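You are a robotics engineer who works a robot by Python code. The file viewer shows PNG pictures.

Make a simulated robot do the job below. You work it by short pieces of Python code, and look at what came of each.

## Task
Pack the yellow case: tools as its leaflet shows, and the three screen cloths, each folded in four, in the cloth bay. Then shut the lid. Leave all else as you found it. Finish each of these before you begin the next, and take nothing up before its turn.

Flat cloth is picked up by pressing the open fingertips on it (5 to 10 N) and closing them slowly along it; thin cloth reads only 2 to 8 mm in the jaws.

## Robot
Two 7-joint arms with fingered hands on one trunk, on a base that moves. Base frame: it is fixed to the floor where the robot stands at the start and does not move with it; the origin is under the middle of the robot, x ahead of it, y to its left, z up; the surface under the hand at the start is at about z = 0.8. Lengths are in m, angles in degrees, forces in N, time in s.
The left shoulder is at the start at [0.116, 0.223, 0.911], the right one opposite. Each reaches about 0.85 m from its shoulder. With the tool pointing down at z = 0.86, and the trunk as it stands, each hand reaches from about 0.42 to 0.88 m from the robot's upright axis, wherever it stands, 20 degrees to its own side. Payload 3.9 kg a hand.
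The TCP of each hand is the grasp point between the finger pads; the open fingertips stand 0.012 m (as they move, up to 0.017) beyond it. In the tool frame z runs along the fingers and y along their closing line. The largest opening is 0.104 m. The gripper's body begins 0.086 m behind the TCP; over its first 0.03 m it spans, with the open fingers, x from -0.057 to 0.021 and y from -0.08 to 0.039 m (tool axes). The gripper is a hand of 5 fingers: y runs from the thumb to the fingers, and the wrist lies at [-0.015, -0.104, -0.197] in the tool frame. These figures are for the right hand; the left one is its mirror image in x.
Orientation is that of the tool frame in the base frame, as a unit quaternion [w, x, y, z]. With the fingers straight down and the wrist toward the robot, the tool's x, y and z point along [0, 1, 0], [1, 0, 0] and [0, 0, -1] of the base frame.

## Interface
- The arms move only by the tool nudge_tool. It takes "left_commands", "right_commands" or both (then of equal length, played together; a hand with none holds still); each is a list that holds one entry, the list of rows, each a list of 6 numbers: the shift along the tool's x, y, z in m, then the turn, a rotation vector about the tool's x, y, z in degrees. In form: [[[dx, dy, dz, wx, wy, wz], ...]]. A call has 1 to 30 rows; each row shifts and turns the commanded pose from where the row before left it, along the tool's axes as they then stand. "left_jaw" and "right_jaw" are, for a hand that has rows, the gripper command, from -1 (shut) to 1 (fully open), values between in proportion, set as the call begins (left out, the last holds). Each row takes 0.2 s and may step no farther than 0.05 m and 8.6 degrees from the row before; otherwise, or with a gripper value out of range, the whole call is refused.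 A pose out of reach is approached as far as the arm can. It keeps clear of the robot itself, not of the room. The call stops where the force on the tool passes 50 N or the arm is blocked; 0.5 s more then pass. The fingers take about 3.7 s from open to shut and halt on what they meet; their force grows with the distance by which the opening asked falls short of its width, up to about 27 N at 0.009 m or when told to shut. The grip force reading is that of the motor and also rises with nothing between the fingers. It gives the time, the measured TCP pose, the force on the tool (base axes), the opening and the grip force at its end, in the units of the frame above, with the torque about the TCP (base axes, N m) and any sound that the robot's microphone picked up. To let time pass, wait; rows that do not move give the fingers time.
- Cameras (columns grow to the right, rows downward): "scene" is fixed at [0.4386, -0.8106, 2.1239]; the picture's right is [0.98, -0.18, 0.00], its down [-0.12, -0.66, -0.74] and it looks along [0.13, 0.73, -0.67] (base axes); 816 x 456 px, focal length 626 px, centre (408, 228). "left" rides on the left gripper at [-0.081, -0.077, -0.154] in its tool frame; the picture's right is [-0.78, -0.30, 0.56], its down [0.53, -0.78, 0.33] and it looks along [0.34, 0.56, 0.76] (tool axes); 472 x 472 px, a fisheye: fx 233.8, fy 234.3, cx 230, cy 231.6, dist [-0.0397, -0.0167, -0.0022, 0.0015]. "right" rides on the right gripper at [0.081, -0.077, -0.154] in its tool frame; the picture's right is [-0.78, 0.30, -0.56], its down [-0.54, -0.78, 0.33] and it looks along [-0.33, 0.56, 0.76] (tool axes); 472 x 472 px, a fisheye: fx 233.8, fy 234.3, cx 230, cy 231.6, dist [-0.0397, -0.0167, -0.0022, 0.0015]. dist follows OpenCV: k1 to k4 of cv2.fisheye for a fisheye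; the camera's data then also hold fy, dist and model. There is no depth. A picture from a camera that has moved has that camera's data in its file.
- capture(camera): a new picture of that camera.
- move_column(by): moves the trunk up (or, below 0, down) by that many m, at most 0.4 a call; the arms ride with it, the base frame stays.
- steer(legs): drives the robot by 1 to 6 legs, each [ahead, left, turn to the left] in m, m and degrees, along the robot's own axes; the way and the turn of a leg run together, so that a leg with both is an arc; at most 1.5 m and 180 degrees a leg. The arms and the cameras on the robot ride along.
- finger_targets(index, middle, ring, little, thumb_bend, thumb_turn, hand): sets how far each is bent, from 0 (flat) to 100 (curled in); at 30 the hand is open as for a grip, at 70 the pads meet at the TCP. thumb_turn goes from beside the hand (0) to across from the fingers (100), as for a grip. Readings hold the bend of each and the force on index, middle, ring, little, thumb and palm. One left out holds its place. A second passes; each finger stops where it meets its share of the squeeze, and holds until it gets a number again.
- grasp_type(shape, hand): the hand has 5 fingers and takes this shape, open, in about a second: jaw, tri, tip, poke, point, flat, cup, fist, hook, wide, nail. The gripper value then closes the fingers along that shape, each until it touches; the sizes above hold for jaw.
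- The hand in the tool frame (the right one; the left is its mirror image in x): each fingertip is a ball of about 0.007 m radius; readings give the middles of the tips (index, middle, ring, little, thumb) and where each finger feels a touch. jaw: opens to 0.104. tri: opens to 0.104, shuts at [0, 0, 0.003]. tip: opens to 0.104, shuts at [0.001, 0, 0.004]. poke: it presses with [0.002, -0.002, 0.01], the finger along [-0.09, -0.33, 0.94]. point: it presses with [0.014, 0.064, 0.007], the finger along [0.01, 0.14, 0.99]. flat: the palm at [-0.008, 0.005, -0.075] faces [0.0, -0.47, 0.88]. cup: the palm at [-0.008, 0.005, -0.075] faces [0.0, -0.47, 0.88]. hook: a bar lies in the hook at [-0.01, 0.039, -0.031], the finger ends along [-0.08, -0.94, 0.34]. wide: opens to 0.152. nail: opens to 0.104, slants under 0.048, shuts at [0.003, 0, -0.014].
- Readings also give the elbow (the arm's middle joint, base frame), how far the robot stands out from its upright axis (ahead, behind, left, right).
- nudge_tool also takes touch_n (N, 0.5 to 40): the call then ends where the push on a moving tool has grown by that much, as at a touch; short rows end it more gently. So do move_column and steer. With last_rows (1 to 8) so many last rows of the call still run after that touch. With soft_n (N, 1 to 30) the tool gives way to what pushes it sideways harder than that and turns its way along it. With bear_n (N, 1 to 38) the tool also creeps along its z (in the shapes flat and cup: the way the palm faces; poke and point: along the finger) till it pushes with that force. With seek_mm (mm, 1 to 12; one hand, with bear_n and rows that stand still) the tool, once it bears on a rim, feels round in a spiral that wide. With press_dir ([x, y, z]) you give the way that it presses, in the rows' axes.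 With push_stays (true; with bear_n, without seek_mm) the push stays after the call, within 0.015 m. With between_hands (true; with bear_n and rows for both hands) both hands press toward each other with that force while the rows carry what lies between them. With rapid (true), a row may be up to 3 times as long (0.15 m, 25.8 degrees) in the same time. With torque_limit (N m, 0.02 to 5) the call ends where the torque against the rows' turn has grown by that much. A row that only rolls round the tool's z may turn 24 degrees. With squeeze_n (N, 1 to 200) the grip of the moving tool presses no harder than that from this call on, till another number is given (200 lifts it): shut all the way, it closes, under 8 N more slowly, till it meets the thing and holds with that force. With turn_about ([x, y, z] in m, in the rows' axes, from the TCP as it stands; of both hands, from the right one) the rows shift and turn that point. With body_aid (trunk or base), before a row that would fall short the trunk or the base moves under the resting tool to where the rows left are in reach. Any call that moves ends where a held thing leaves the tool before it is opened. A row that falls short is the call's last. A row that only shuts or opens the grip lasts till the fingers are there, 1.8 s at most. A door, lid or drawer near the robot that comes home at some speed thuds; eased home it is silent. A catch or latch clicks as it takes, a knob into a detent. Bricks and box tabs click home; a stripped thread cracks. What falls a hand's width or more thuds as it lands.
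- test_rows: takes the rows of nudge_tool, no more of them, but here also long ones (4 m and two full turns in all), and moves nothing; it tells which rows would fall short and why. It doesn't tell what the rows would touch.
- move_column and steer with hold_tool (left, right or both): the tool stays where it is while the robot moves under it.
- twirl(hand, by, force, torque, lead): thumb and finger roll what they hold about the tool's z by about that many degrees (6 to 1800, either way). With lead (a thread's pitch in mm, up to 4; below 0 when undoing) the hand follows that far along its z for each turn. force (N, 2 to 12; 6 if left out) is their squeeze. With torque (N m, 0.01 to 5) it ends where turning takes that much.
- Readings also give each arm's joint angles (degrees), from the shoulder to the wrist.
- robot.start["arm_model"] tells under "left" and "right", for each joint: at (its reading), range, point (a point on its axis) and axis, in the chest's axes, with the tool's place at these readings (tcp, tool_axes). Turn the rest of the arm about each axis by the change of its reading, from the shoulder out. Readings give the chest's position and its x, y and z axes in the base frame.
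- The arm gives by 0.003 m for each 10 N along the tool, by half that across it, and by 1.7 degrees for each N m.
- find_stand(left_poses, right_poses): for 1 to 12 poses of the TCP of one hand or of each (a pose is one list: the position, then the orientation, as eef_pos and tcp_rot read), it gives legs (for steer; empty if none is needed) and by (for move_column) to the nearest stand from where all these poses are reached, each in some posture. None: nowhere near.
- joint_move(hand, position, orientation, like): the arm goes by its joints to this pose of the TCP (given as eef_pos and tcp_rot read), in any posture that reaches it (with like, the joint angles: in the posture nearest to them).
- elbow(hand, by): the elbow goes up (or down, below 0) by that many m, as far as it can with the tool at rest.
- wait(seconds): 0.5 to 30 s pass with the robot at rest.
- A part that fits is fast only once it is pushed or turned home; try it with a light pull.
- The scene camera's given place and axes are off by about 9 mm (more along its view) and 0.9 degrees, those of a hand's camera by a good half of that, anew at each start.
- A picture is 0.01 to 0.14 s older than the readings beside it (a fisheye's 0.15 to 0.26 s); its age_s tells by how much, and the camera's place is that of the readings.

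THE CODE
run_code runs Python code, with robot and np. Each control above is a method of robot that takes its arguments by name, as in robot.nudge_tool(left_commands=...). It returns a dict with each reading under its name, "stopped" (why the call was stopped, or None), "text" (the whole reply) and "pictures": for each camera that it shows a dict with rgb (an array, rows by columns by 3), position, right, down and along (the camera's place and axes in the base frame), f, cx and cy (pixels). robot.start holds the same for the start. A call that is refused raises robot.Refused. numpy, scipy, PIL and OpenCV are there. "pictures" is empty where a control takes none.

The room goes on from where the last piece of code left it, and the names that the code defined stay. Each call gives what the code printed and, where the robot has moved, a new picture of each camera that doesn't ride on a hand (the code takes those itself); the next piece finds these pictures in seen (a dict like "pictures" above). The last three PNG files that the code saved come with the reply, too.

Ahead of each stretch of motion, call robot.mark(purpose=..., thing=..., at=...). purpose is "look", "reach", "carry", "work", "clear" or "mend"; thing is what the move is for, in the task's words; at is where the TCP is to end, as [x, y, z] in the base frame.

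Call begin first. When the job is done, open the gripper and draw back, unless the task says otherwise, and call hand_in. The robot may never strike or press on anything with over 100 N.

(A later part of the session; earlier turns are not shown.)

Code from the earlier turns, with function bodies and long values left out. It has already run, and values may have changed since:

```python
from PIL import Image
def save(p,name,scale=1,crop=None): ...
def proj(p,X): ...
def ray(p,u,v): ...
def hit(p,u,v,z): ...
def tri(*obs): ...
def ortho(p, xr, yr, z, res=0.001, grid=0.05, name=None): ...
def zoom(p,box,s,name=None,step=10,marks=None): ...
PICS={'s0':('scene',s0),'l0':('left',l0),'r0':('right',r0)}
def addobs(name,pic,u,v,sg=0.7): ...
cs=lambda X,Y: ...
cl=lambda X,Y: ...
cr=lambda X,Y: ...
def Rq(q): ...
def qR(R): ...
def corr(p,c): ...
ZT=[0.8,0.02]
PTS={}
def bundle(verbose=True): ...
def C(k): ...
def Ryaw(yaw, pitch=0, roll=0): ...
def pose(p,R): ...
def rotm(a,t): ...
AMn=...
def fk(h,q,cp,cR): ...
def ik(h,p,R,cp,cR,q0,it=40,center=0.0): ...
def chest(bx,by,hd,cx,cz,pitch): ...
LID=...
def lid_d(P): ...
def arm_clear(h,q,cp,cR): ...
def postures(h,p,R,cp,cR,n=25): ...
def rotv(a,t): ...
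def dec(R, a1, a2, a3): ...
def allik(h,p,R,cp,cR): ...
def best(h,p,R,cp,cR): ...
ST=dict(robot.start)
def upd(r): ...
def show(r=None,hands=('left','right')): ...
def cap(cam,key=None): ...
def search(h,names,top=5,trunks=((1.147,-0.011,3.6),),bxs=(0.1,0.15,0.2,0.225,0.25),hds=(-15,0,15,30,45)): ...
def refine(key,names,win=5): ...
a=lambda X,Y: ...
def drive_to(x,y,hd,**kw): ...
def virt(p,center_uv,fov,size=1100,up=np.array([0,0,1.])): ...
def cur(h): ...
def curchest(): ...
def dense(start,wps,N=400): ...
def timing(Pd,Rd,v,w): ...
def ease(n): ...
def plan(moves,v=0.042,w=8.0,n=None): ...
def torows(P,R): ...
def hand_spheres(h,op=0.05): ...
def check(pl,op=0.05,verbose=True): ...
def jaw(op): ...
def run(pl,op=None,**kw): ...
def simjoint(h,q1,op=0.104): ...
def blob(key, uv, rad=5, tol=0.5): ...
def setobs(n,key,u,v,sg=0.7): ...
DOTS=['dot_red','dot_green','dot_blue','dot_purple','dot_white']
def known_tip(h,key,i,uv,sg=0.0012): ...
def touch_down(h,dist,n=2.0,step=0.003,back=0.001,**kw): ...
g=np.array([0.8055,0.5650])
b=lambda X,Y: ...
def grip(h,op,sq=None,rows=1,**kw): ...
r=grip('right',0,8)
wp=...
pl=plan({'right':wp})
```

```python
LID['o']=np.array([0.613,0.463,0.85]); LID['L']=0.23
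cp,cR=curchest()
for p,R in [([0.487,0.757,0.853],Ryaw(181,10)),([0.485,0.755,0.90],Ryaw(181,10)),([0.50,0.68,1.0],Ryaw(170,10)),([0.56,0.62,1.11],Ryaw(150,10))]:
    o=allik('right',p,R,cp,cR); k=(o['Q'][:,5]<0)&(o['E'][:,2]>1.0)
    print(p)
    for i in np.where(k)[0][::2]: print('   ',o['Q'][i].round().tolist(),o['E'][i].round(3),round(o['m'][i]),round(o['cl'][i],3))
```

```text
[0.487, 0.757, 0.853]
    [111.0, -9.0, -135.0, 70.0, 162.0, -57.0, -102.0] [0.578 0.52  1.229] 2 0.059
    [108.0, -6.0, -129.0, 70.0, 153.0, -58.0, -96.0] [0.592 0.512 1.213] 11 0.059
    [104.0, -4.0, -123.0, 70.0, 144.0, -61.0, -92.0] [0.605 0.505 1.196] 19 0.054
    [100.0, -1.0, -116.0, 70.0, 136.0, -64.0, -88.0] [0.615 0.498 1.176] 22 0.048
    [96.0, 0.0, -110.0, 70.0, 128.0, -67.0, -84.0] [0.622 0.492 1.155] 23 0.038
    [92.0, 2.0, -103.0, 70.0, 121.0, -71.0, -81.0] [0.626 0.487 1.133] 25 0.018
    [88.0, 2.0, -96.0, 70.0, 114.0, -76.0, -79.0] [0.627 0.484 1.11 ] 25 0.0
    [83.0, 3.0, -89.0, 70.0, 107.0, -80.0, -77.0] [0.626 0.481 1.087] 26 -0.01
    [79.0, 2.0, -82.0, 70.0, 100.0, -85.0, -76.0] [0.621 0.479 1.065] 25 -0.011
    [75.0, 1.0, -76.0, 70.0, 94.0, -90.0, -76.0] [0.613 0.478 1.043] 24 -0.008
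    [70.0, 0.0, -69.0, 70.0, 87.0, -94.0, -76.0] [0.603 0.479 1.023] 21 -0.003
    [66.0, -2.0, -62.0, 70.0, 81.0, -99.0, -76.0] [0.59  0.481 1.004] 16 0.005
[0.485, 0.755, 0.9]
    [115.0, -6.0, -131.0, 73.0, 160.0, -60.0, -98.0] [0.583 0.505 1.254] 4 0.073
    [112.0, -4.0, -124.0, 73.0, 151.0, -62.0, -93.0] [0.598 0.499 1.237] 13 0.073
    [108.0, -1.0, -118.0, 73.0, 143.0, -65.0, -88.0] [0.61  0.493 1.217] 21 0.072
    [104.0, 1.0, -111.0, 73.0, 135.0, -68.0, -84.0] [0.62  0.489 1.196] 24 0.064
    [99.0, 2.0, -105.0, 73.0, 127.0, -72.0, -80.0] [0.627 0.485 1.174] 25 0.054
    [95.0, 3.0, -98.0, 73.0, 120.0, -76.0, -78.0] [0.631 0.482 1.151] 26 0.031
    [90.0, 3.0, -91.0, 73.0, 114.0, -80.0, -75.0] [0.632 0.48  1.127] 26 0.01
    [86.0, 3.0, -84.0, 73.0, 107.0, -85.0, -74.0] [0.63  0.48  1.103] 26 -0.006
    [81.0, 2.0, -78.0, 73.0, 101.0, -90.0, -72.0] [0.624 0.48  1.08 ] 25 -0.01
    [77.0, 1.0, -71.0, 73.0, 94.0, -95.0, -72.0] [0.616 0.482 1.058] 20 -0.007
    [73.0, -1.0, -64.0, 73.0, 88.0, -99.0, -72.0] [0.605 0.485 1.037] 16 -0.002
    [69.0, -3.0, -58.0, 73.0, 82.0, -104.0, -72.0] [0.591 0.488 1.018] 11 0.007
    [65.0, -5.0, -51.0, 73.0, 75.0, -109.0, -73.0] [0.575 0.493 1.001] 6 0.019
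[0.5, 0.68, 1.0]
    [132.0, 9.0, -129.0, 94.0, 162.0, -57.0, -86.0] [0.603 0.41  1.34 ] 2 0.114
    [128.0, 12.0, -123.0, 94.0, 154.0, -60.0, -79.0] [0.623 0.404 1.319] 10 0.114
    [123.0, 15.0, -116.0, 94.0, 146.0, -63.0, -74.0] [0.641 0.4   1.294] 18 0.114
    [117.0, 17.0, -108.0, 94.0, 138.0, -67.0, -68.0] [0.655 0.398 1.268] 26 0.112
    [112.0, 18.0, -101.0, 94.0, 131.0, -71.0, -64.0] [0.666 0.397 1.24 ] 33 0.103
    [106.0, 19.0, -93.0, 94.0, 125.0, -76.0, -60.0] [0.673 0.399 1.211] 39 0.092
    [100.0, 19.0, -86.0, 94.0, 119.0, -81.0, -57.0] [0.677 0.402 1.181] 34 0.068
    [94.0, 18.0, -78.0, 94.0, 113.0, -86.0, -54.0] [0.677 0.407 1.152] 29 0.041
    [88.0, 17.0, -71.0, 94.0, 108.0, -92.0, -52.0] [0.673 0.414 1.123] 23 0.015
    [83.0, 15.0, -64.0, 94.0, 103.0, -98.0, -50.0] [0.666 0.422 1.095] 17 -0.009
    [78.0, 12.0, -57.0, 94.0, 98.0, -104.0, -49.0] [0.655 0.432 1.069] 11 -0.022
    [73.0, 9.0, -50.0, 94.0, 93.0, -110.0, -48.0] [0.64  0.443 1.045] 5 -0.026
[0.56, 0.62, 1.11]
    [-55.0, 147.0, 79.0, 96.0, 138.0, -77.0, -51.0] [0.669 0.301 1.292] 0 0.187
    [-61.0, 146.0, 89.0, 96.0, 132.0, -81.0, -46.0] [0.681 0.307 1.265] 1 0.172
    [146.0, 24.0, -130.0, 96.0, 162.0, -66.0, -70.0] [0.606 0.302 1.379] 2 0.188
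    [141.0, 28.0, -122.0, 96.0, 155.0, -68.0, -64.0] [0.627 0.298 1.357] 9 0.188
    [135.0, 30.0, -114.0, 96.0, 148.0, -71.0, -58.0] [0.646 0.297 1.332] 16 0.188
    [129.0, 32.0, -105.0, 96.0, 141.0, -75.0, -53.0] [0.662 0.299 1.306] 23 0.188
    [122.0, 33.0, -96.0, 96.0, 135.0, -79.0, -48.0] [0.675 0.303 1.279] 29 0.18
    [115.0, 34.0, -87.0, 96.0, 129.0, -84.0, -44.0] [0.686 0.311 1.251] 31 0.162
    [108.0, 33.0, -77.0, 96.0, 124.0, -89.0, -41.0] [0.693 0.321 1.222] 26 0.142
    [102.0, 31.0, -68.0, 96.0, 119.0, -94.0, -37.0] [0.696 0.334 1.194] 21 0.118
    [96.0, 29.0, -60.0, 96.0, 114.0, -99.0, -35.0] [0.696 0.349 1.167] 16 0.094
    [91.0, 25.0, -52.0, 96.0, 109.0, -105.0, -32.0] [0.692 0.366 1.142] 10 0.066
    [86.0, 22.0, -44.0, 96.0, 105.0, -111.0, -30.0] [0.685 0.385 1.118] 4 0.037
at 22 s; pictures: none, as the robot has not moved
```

```python
wp=[([0.808,0.555,0.85],Ryaw(97)),([0.815,0.51,1.0],Ryaw(100)),([0.76,0.50,1.115],Ryaw(115,3)),([0.64,0.56,1.125],Ryaw(140,8)),([0.535,0.65,1.08],Ryaw(160,10))]
pl=plan({'right':wp}); check(pl,0.015)
P,R=pl['right']; tips=[p+r@np.array([0.085,-0.003,0.005]) for p,r in zip(P,R)]; print('tip-lid',lid_d(np.array(tips)).min())
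robot.mark(purpose='carry',thing='purple screwdriver',at=[0.488,0.757,0.853])
r=run(pl); show(r,('right',))
cap('right','r6'); zoom(PICS['r6'][1],(0,0,472,472),2.5,'r.png',marks=[proj(C('r6'),PTS[n]) for n in DOTS])
```

```text
right rows 17 ok True jmargin 14 arm-lid 0.080 hand-lid 0.020 (row 2) zmin 0.801 wall 0.054 q [98.0, 24.0, -68.0, 94.0, 116.0, -94.0, -44.0] elb [0.69 0.38 1.17]
test: every row is in reach
right fingertips at the last pose, as now bent (base frame): [[0.522, 0.644, 1.072], [0.528, 0.661, 1.072], [0.539, 0.674, 1.139], [0.542, 0.684, 1.144], [0.55, 0.643, 1.078]]
tip-lid 0.023521921179932084
t 26.0 stopped None base [0.2156, 0.4327, 39.0] chest [0.2063, 0.4261, 1.1467]
right [0.5338, 0.6495, 1.0782] yaw 160.2 z [ 0.17 -0.06 -0.98] F [0.1, -0.2, -0.3] open 0.0104 gf 4.7 ff [2.0, 1.9, 0.1, 0.0, 3.7, 0.1] 
   q [100.9, 25.8, -73.1, 96.0, 118.9, -90.5, -45.1] elb [0.69, 0.367, 1.19]
at 26 s; pictures: scene, r.png
```

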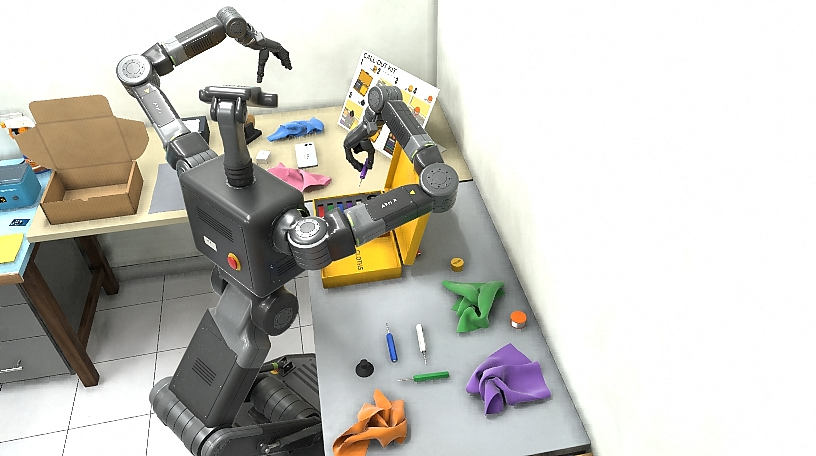

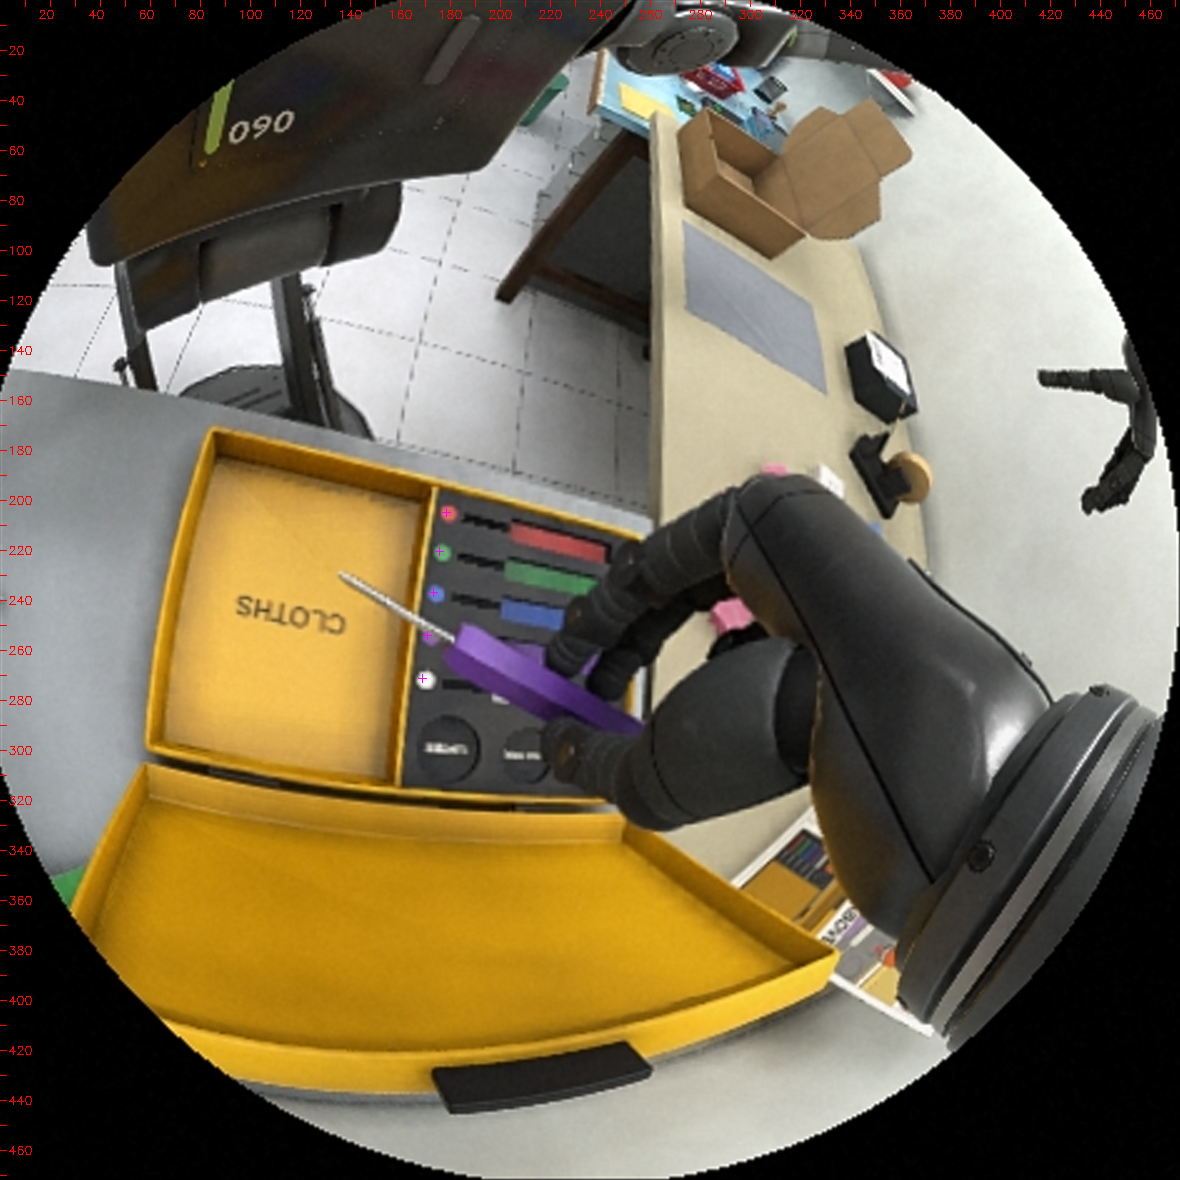

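```python
for n in DOTS:
    if n!='dot_purple': setobs(n,'r6',*blob('r6',proj(C('r6'),PTS[n]),6),0.3)
b=lambda X,Y:(X/2.5,Y/2.5)
for n,uv in {'case_frt':(211,427),'case_brt':(144,750),'lid_br':(143,763),'lid_bl':(626,813),'lid_tl':(840,953),'div_ft':(436,484),'div_bt':(396,787)}.items(): setobs(n,'r6',*b(*uv),0.8)
bundle(False)
for n in DOTS: print(n,PTS[n].round(4))
r=upd(robot.elbow(hand='right',by=0.10)); show(r,('right',))
pl=plan({'right':[([0.495,0.735,0.98],Ryaw(176,10)),([0.486,0.757,0.885],Ryaw(181,10))]},v=0.035); check(pl,0.015)
```

```text
zt 0.8003 +- 0.0006 rms 0.61
scene [ 0.57 -1.14  0.38] [-1.7  1.  12. ]
left [-0.04  0.42  0.03] [ 1.8 -4.5 -7.8]
right [-0.35 -0.01  0.36] [-3.  -2.6  3.9]
big ('flux_top', 'r5') [-0.5  3.5]
dot_red [0.3971 0.6562 0.8417]
dot_green [0.4277 0.6569 0.8417]
dot_blue [0.4586 0.6573 0.8415]
dot_purple [0.4894 0.6578 0.8416]
dot_white [0.5204 0.6587 0.8416]
t 27.2 stopped None base [0.2156, 0.4327, 39.0] chest [0.2056, 0.4259, 1.1477]
right [0.5332, 0.6496, 1.0784] yaw 160.2 z [ 0.17 -0.06 -0.98] F [-0.1, 0.0, -0.2] open 0.0086 gf 5.5 ff [1.9, 1.6, 0.1, 0.0, 3.3, 0.0] 
   q [121.9, 26.6, -101.5, 96.0, 137.8, -74.3, -58.0] elb [0.667, 0.342, 1.286]
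right rows 9 ok True jmargin 26 arm-lid -0.010 hand-lid 0.069 (row 9) zmin 0.871 wall 0.300 q [82.0, 3.0, -82.0, 72.0, 103.0, -86.0, -74.0] elb [0.62 0.48 1.08]
test: every row is in reach
right fingertips at the last pose, as now bent (base frame): [[0.479, 0.747, 0.879], [0.478, 0.765, 0.878], [0.482, 0.782, 0.947], [0.481, 0.793, 0.952], [0.503, 0.757, 0.884]]
at 27 s; pictures: scene
```

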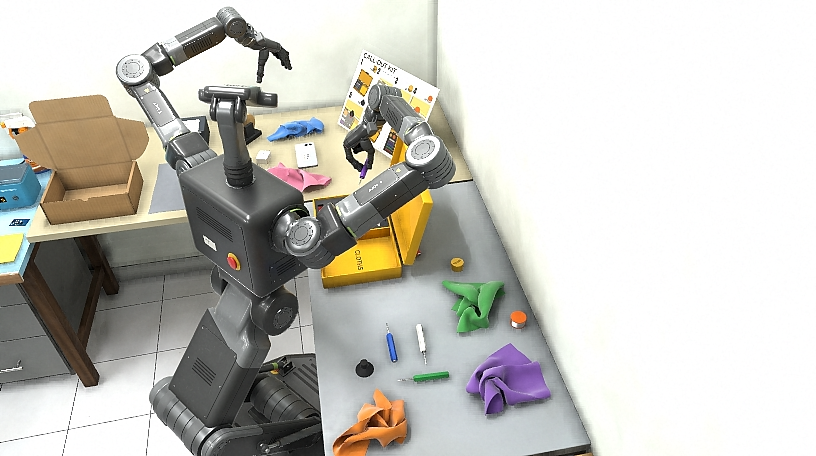

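```python
print(ST['right_fingertips'],ST['right_bend']); print(ST['text'][ST['text'].find('right_eef'):][:900])
cap('right','r7')
Image.fromarray(np.hstack([zoom(PICS[k][1],(130,200,290,330),5) for k in ('r6','r7')])).save('r.png')
```

```text
[[0.0092, 0.0091, 0.0044], [-0.0093, 0.0095, 0.0042], [-0.0257, -0.0056, -0.0625], [-0.0357, -0.0063, -0.0675], [0.0, -0.0157, 0.0037]] [68.0, 67.0, 100.0, 100.0, 64.0, 100.0]
right_eef_pos: [0.5332, 0.6496, 1.0784]
right_tcp_rot: [0.051, -0.573, 0.815, -0.072]
right_force: [-0.1, 0.0, -0.2]
right_torque: [0.0, -0.01, 0.01]
right_opening: 0.0086
right_grip_force: 5.5
right_shape: tri
right_bend: [68.0, 67.0, 100.0, 100.0, 64.0, 100.0]
right_finger forces: [1.9, 1.6, 0.1, 0.0, 3.3, 0.0]
right_fingertips: [[0.0092, 0.0091, 0.0044], [-0.0093, 0.0095, 0.0042], [-0.0257, -0.0056, -0.0625], [-0.0357, -0.0063, -0.0675], [0.0, -0.0157, 0.0037]]
right_touch: [[0.0088, 0.0044, 0.0065], [-0.009, 0.0046, 0.0066], -, -, [0.001, -0.0107, 0.0063]]
right_joint angles: [121.9, 26.6, -101.5, 96.0, 137.8, -74.3, -58.0]
right_elbow: [0.667, 0.342, 1.286]
trunk travel left (down, up): [-0.262, 0.129]
robot x, y, heading: [0.2156, 0.4327, 39.0]
stands out: [0.53, 0.39, 0.58, 0.42]
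chest position: [0.2056, 0.4259, 1.1477]
chest axes: [[0.7771, 0.6263, -0.0614], [-0.6276, 0.7785, -0.
at 27 s; pictures: r.png
```

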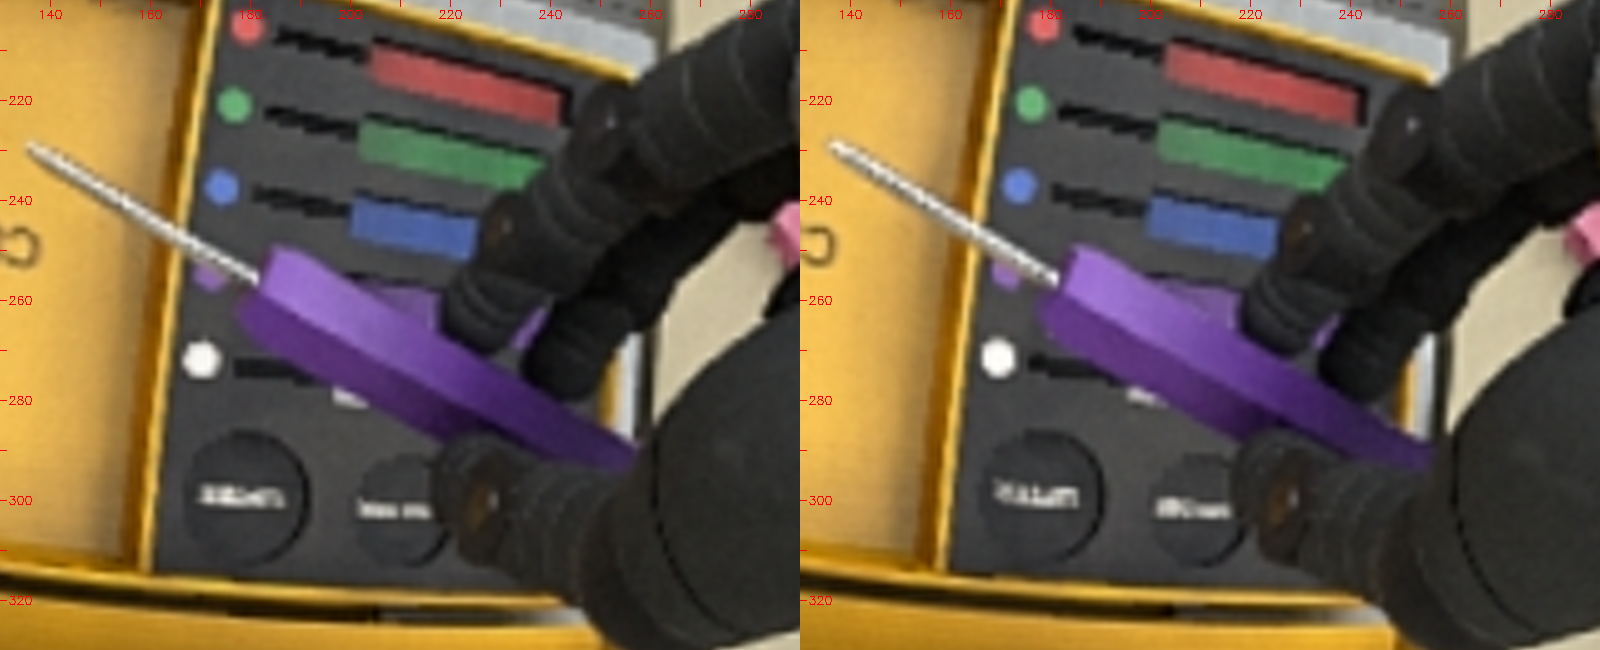

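```python
pl=plan({'right':[([0.492,0.745,0.96],Ryaw(179,10))]},v=0.04); check(pl,0.015)
r=run(pl); show(r,('right',)); print(ST['right_fingertips'],ST['right_touch'])
print('clear',arm_clear('right',np.array(ST['right_joint angles']),*curchest()))
cap('right','r8'); zoom(PICS['r8'][1],(100,150,340,380),5,'r.png',marks=[proj(C('r8'),PTS[n]) for n in DOTS])
```

```text
right rows 5 ok True jmargin 28 arm-lid 0.017 hand-lid 0.099 (row 5) zmin 0.946 wall 0.300 q [92.0, 6.0, -82.0, 76.0, 112.0, -87.0, -69.0] elb [0.64 0.47 1.14]
test: every row is in reach
right fingertips at the last pose, as now bent (base frame): [[0.484, 0.736, 0.954], [0.484, 0.754, 0.953], [0.488, 0.77, 1.022], [0.489, 0.781, 1.027], [0.509, 0.744, 0.959]]
t 28.7 stopped None base [0.2156, 0.4327, 39.0] chest [0.2056, 0.4265, 1.1485]
right [0.4931, 0.7447, 0.9595] yaw 179.1 z [ 0.17 -0.   -0.98] F [-0.1, 0.0, -0.2] open 0.0086 gf 5.5 ff [1.9, 2.1, 0.0, 0.1, 3.9, 0.0] 
   q [106.4, 5.9, -103.8, 77.7, 132.0, -73.4, -77.2] elb [0.636, 0.465, 1.216]
[[0.0092, 0.0091, 0.0044], [-0.0076, 0.0093, 0.005], [-0.0257, -0.0056, -0.0625], [-0.0357, -0.0063, -0.0675], [0.0, -0.0157, 0.0037]] [[0.0091, 0.0033, 0.0074], [-0.0084, 0.0035, 0.0064], None, None, [0.0004, -0.0102, 0.0058]]
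clear 0.08185305168134542
at 29 s; pictures: scene, r.png
```

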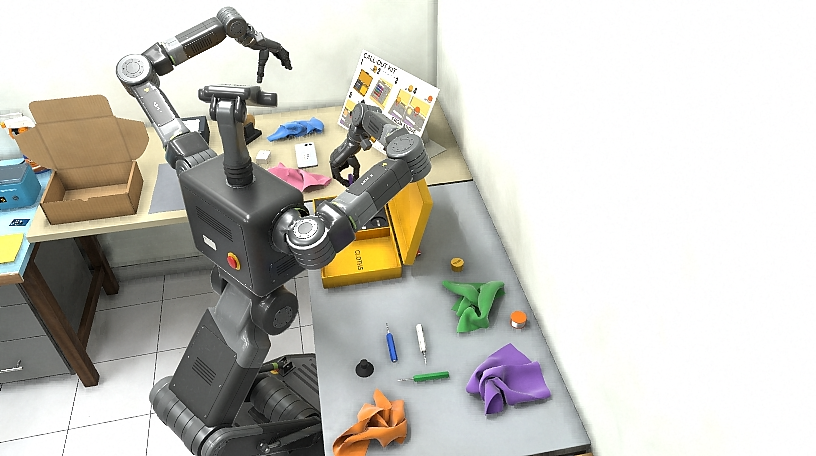

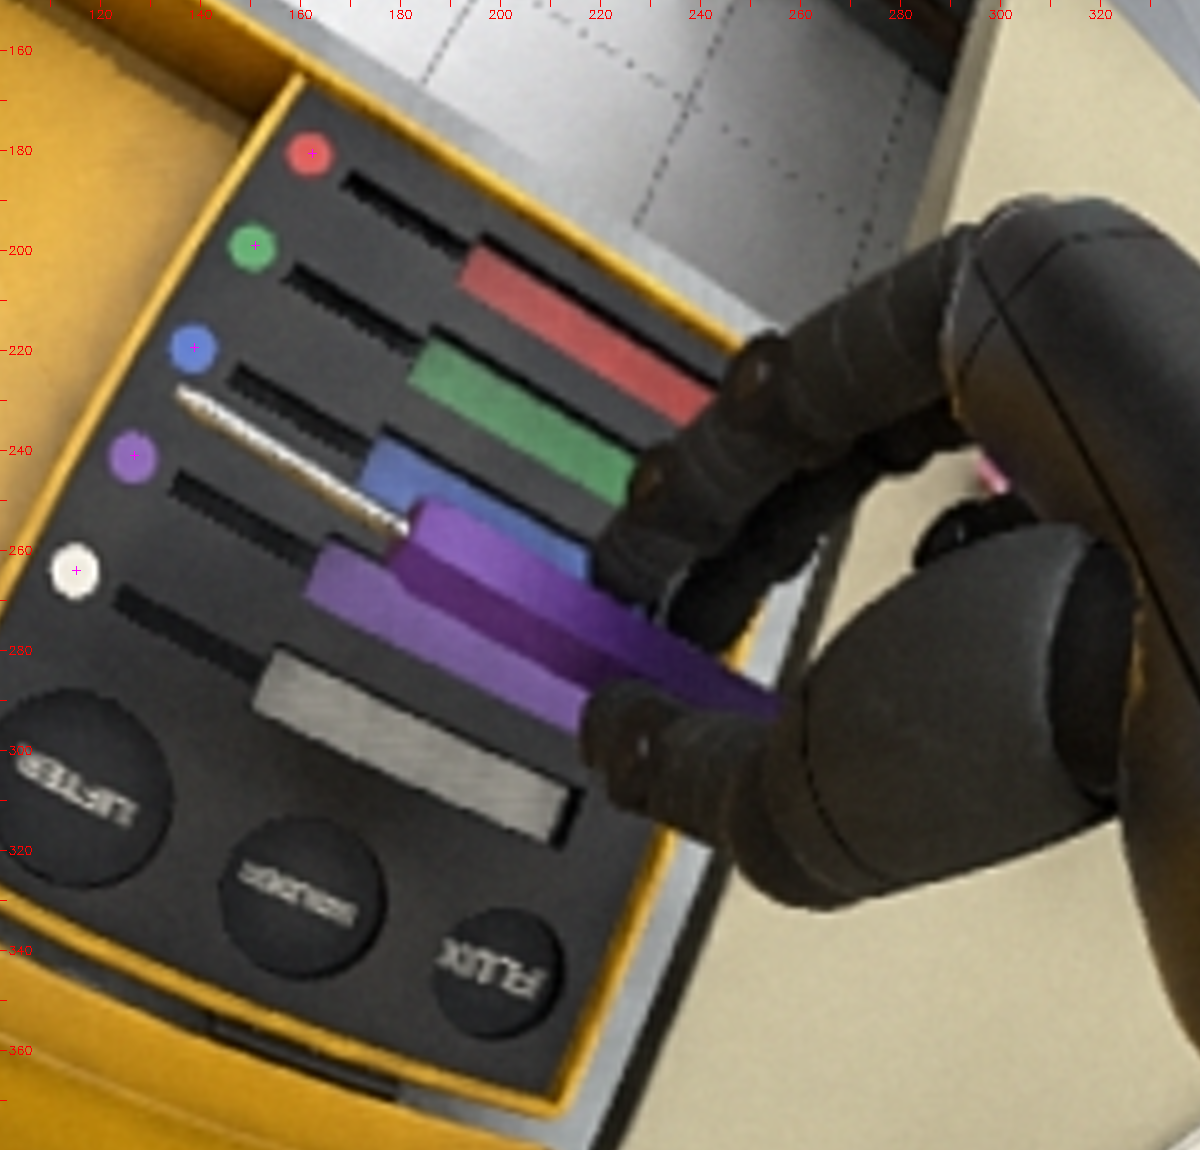

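```python
for n in DOTS: setobs(n,'r8',*blob('r8',proj(C('r8'),PTS[n]),7),0.3)
bundle(False)
for n in DOTS: print(n,PTS[n].round(4))
def inhand(h,key,uv,ytool):
    p,R=cur(h); c=C(key); o=R.T@(c['position']-p); d=R.T@ray(c,*uv); return o+d*(ytool-o[1])/d[1]
b=lambda X,Y:(100+X/5,150+Y/5)
for yt in (-0.0032,-0.002):
    print(yt,'tip',inhand('right','r8',b(178,391),yt).round(4),'neck',inhand('right','r8',b(420,537),yt).round(4))
ZF=0.8416
ortho(C('r8'),(0.36,0.62),(0.63,0.85),ZF,res=0.00022,grid=0.01,name='o.png')
for n,uv in {'pur_shaft_end':(174,483),'pur_h_a':(325,535),'pur_h_b':(302,590),'wh_a':(275,643),'wh_b':(251,706),'wh_c':(586,787),'wh_d':(563,850),'lifter':(74,789),'solder':(303,897),'flux':(498,973)}.items(): print(n,hit(C('r8'),*b(*uv),ZF).round(4))
```

```text
zt 0.8003 +- 0.0006 rms 0.61
scene [ 0.59 -1.14  0.38] [-1.6  1.5 12. ]
left [-0.04  0.43  0.03] [ 1.8 -4.6 -7.7]
right [-0.38 -0.05  0.36] [-2.5 -2.8  4.3]
big ('flux_top', 'r5') [-0.6  3.7]
dot_red [0.3973 0.6561 0.8416]
dot_green [0.428  0.6569 0.8415]
dot_blue [0.4588 0.6574 0.8414]
dot_purple [0.4897 0.658  0.8414]
dot_white [0.5204 0.6587 0.8417]
-0.0032 tip [ 0.0843 -0.0032  0.0088] neck [ 0.0418 -0.0032  0.0071]
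-0.002 tip [ 0.0844 -0.002   0.0116] neck [ 0.0411 -0.002   0.0098]
pur_shaft_end [0.4898 0.6699 0.8416]
pur_h_a [0.4817 0.7088 0.8416]
pur_h_b [0.4965 0.7098 0.8416]
wh_a [0.5112 0.7096 0.8416]
wh_b [0.5277 0.711  0.8416]
wh_c [0.5079 0.8005 0.8416]
wh_d [0.5261 0.8015 0.8416]
lifter [0.5665 0.681  0.8416]
solder [0.5651 0.7424 0.8416]
flux [0.564  0.7985 0.8416]
at 29 s; pictures: o.png
```

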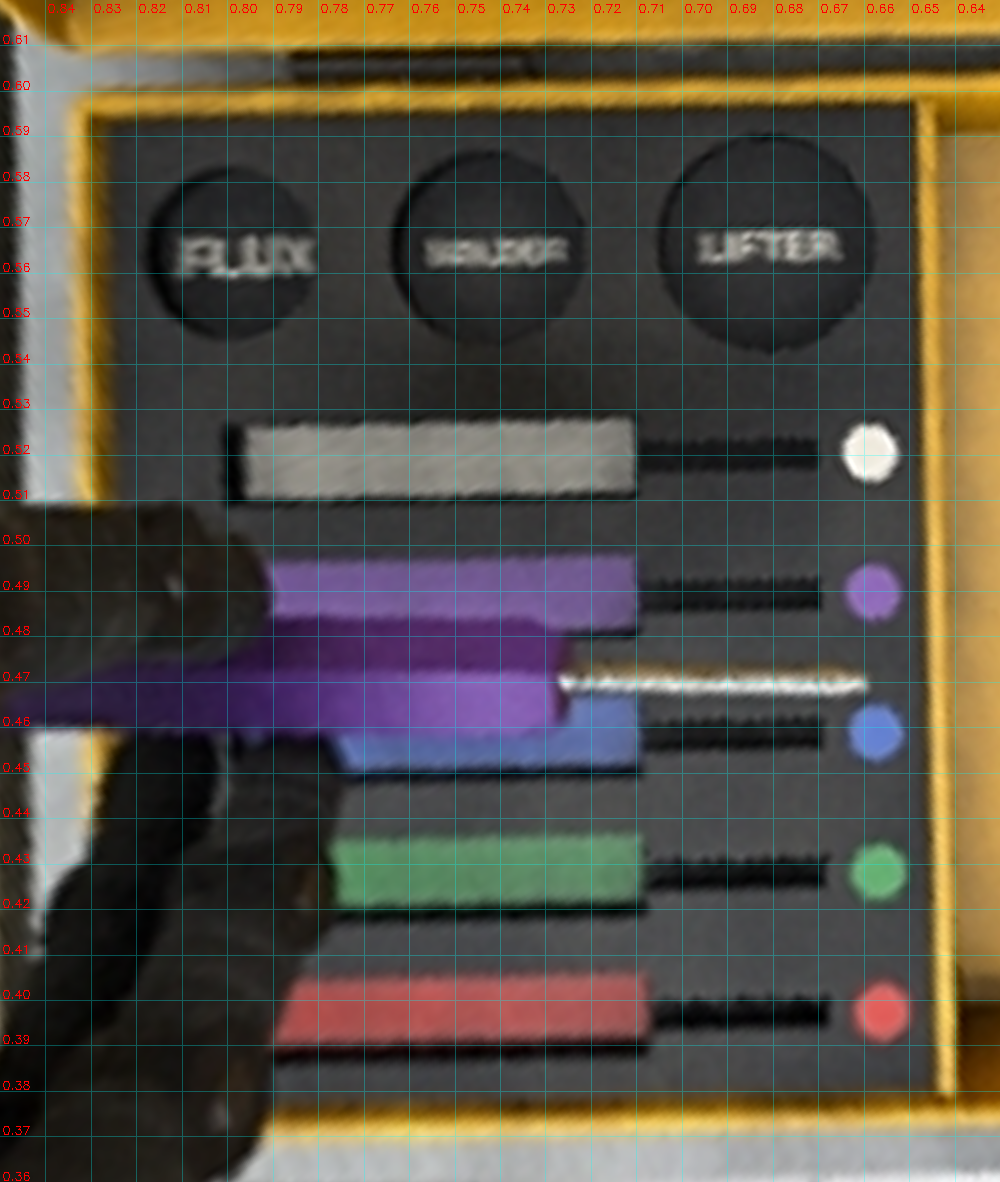

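```python
import re
src_check=None
def check(pl,op=0.05,center=0.03):
    cp,cR=curchest()
    for h,(P,R) in pl.items():
        q=np.array(ST[h+'_joint angles'],float); S=hand_spheres(h,op); rng=AMn[h]['rng']; log=[]
        for p,r in zip(P,R):
            q,ok=ik(h,p,r,cp,cR,q,center=center); W=p+S[:,:3]@r.T
            log.append((ok,np.minimum(q-rng[:,0],rng[:,1]-q).min(),arm_clear(h,q,cp,cR),(lid_d(W)-S[:,3]).min(),(W[:,2]-S[:,3]).min(),0.95-(W[:,0]+S[:,3]).max(),fk(h,q,cp,cR)[2][3][2]))
        a=np.array(log,float)
        print(h,'rows',len(P)-1,'ok',bool(a[:,0].all()),'jmargin %.0f arm-lid %.3f hand-lid %.3f (row %d) zmin %.3f wall %.3f elbz %.2f'%(a[:,1].min(),a[:,2].min(),a[:,3].min(),a[:,3].argmin(),a[:,4].min(),a[:,5].min(),a[:,6].min()),'q',q.round().tolist(),'elb',fk(h,q,cp,cR)[2][3].round(2))
    rows={h+'_commands':[torows(*pl[h])[:30]] for h in pl}
    t=robot.test_rows(**rows)['text']; print('test:',' | '.join(l[:330] for l in t.split('\n') if 'fingertips' not in l))
    return 'short' not in t
SD=np.array([-np.sin(np.radians(1.2)),np.cos(np.radians(1.2)),0])
def slot(col,s,z=ZF): p=PTS['dot_'+col]+SD*s; return np.array([p[0],p[1],z])
pl=plan({'right':[([0.4845,0.754,0.89],Ryaw(181.2,10)),([0.4835,0.7548,0.862],Ryaw(181.2,10))]},v=0.03); check(pl,0.015)
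r=run(pl); show(r,('right',)); print(ST['right_fingertips'],ST['right_touch'])
print('clear',arm_clear('right',np.array(ST['right_joint angles']),*curchest()))
cap('right','r9'); zoom(PICS['r9'][1],(100,170,300,330),6,'r.png',marks=[proj(C('r9'),slot('purple',s,z)) for s in (0,0.0128,0.055) for z in (ZF,0.8545)])
```

```text
right rows 5 ok True jmargin 26 arm-lid 0.017 hand-lid 0.066 (row 5) zmin 0.848 wall 0.341 elbz 1.13 q [92.0, 3.0, -101.0, 72.0, 119.0, -73.0, -80.0] elb [0.63 0.48 1.13]
test: every row is in reach
t 30.1 stopped None base [0.2156, 0.4327, 39.0] chest [0.2058, 0.427, 1.1477]
right [0.4834, 0.7546, 0.8616] yaw -178.9 z [ 0.18  0.   -0.98] F [-0.2, 0.1, -0.1] open 0.0086 gf 4.6 ff [1.9, 2.0, 0.0, 0.0, 3.8, 0.0] 
   q [96.9, 2.1, -108.5, 74.1, 126.4, -66.9, -81.7] elb [0.628, 0.487, 1.159]
[[0.0092, 0.0091, 0.0044], [-0.0076, 0.0093, 0.005], [-0.0257, -0.0056, -0.0625], [-0.0357, -0.0063, -0.0675], [0.0, -0.0157, 0.0037]] [[0.0085, 0.004, 0.0073], [-0.0084, 0.0047, 0.0069], None, None, [0.0014, -0.0107, 0.0059]]
clear 0.04025036440934377
at 30 s; pictures: scene, r.png
```

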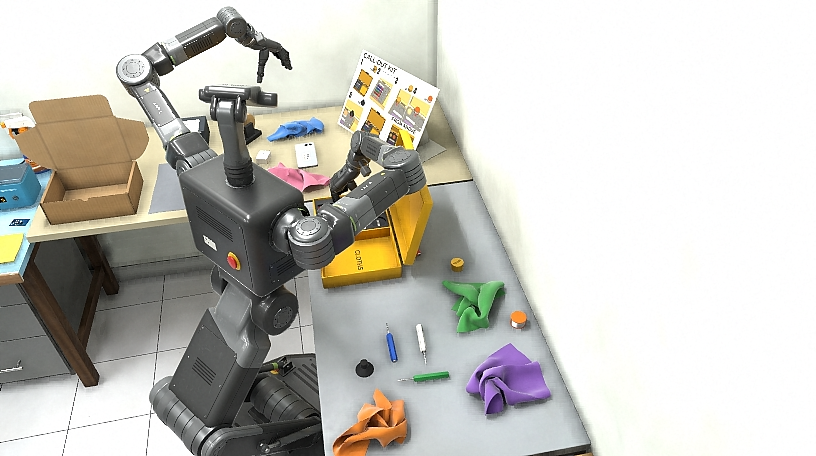

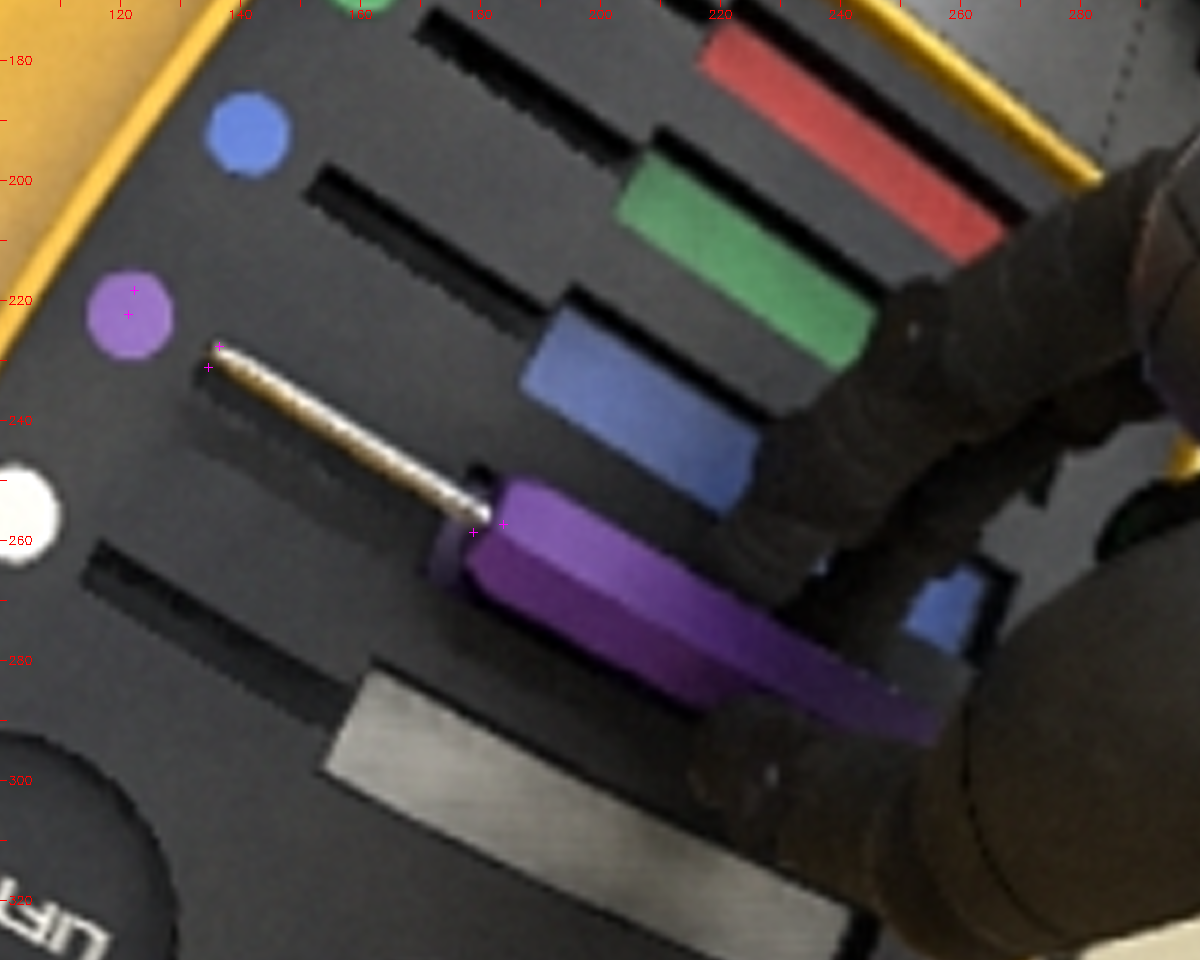

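```python
r=touch_down('right',0.012,1.5,0.002,back=0.0005); show(r,('right',))
robot.mark(purpose='clear',thing='purple screwdriver',at=[0.487,0.75,0.90])
r=grip('right',0.026); show(r,('right',))
pl=plan({'right':[([0.486,0.752,0.90],Ryaw(180,10))]},v=0.03); r=run(pl); show(r,('right',))
cap('right','r10'); zoom(PICS['r10'][1],(100,170,300,330),6,'r.png')
```

```text
t 32.3 stopped None base [0.2156, 0.4327, 39.0] chest [0.2057, 0.4269, 1.1477]
right [0.4831, 0.7554, 0.8546] yaw -178.9 z [ 0.17  0.   -0.98] F [-0.1, 0.0, 0.0] open 0.0078 gf 5.3 ff [1.8, 1.8, 0.0, 0.0, 3.6, 0.0] 
   q [96.0, 1.8, -108.5, 73.5, 125.7, -66.7, -81.8] elb [0.627, 0.488, 1.154]
t 33.9 stopped None base [0.2156, 0.4327, 39.0] chest [0.2056, 0.4268, 1.1477]
right [0.4828, 0.7549, 0.8548] yaw -178.9 z [ 0.17  0.   -0.98] F [0.0, -0.1, 1.0] open 0.0273 gf 0.2 ff [0.0, 0.7, 0.0, 0.1, 0.0, 0.0] 
   q [96.0, 1.9, -108.5, 73.7, 125.7, -66.6, -81.8] elb [0.628, 0.488, 1.154]
t 34.8 stopped None base [0.2156, 0.4327, 39.0] chest [0.2056, 0.4267, 1.148]
right [0.4863, 0.7525, 0.9001] yaw -179.9 z [ 0.17  0.   -0.98] F [0.1, 0.0, 0.1] open 0.0278 gf 0.1 ff [0.1, 0.1, 0.1, 0.1, 0.2, 0.0] 
   q [100.3, 3.6, -106.1, 75.9, 127.8, -69.5, -79.2] elb [0.632, 0.479, 1.18]
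at 35 s; pictures: scene, r.png
```

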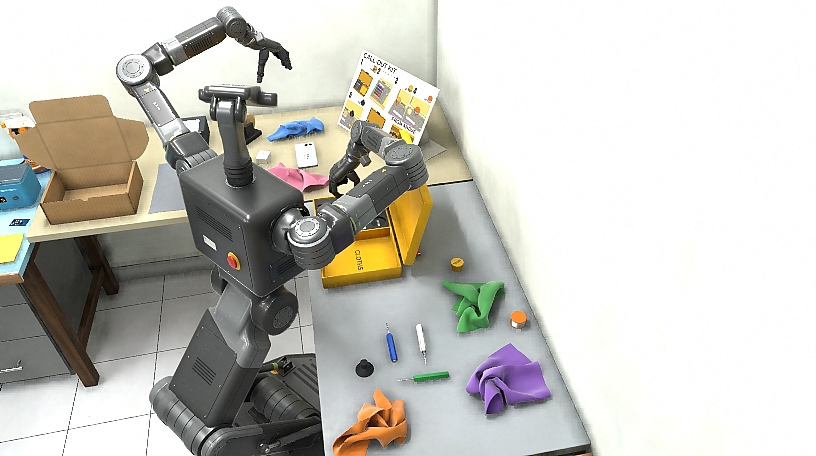

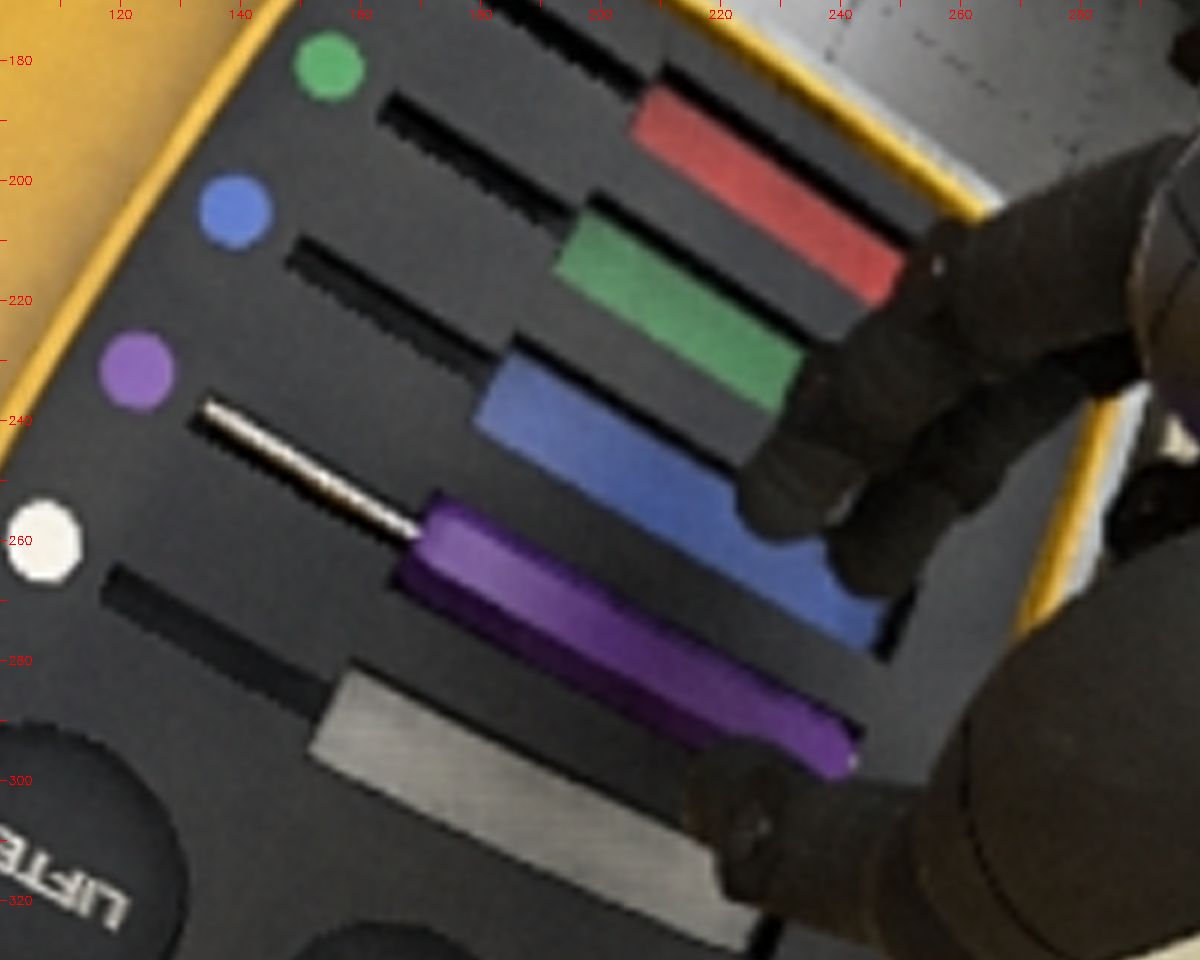

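```python
b=lambda X,Y:(100+X/6,170+Y/6)
print('purple tip',hit(C('r10'),*b(205,405),0.840).round(4),'neck',hit(C('r10'),*b(420,535),0.840).round(4),'end',hit(C('r10'),*b(845,758),0.843).round(4),slot('purple',0.013),slot('purple',0.055))
def toolray(key,uv,xt):
    c=PICS[key][1]; M=np.stack([c['right'],c['down'],c['along']],1)
    Mt=np.array([[-0.78,0.30,-0.56],[-0.54,-0.78,0.33],[-0.33,0.56,0.76]]).T
    d=Mt@M.T@ray(C(key),*uv); o=np.array([0.081,-0.077,-0.154]); return o+d*(xt-o[0])/d[0]
for n,uv in {'tip':(231.6,246.6),'dip':(237,229),'pip':(257,209),'mcp':(297,205),'pipout':(255,203),'mcpout':(300,190)}.items(): print(n,toolray('r4',uv,0.009).round(3),toolray('r4',uv,0.016).round(3))
for n,uv in {'ip':(225,313),'mid':(252,322),'out':(265,341),'base':(315,285)}.items(): print('thumb',n,toolray('r4',uv,0.0).round(3),toolray('r4',uv,0.012).round(3))
```

```text
purple tip [0.4874 0.671  0.84  ] neck [0.4868 0.712  0.84  ] end [0.4848 0.7992 0.843 ] [0.48941853 0.67101221 0.8416    ] [0.48853895 0.713003   0.8416    ]
tip [ 0.009  0.021 -0.003] [ 0.016  0.011 -0.018]
dip [ 0.009  0.041 -0.001] [ 0.016  0.029 -0.016]
pip [ 0.009  0.052 -0.025] [ 0.016  0.039 -0.038]
mcp [ 0.009  0.028 -0.074] [ 0.016  0.018 -0.082]
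pipout [ 0.009  0.063 -0.019] [ 0.016  0.049 -0.032]
mcpout [ 0.009  0.042 -0.075] [ 0.016  0.031 -0.083]
thumb ip [ 0.    -0.035 -0.012] [ 0.012 -0.042 -0.033]
thumb mid [ 0.    -0.043 -0.046] [ 0.012 -0.048 -0.062]
thumb out [ 0.    -0.055 -0.062] [ 0.012 -0.058 -0.075]
thumb base [ 0.    -0.027 -0.088] [ 0.012 -0.034 -0.098]
at 35 s; pictures: none, as the robot has not moved
```

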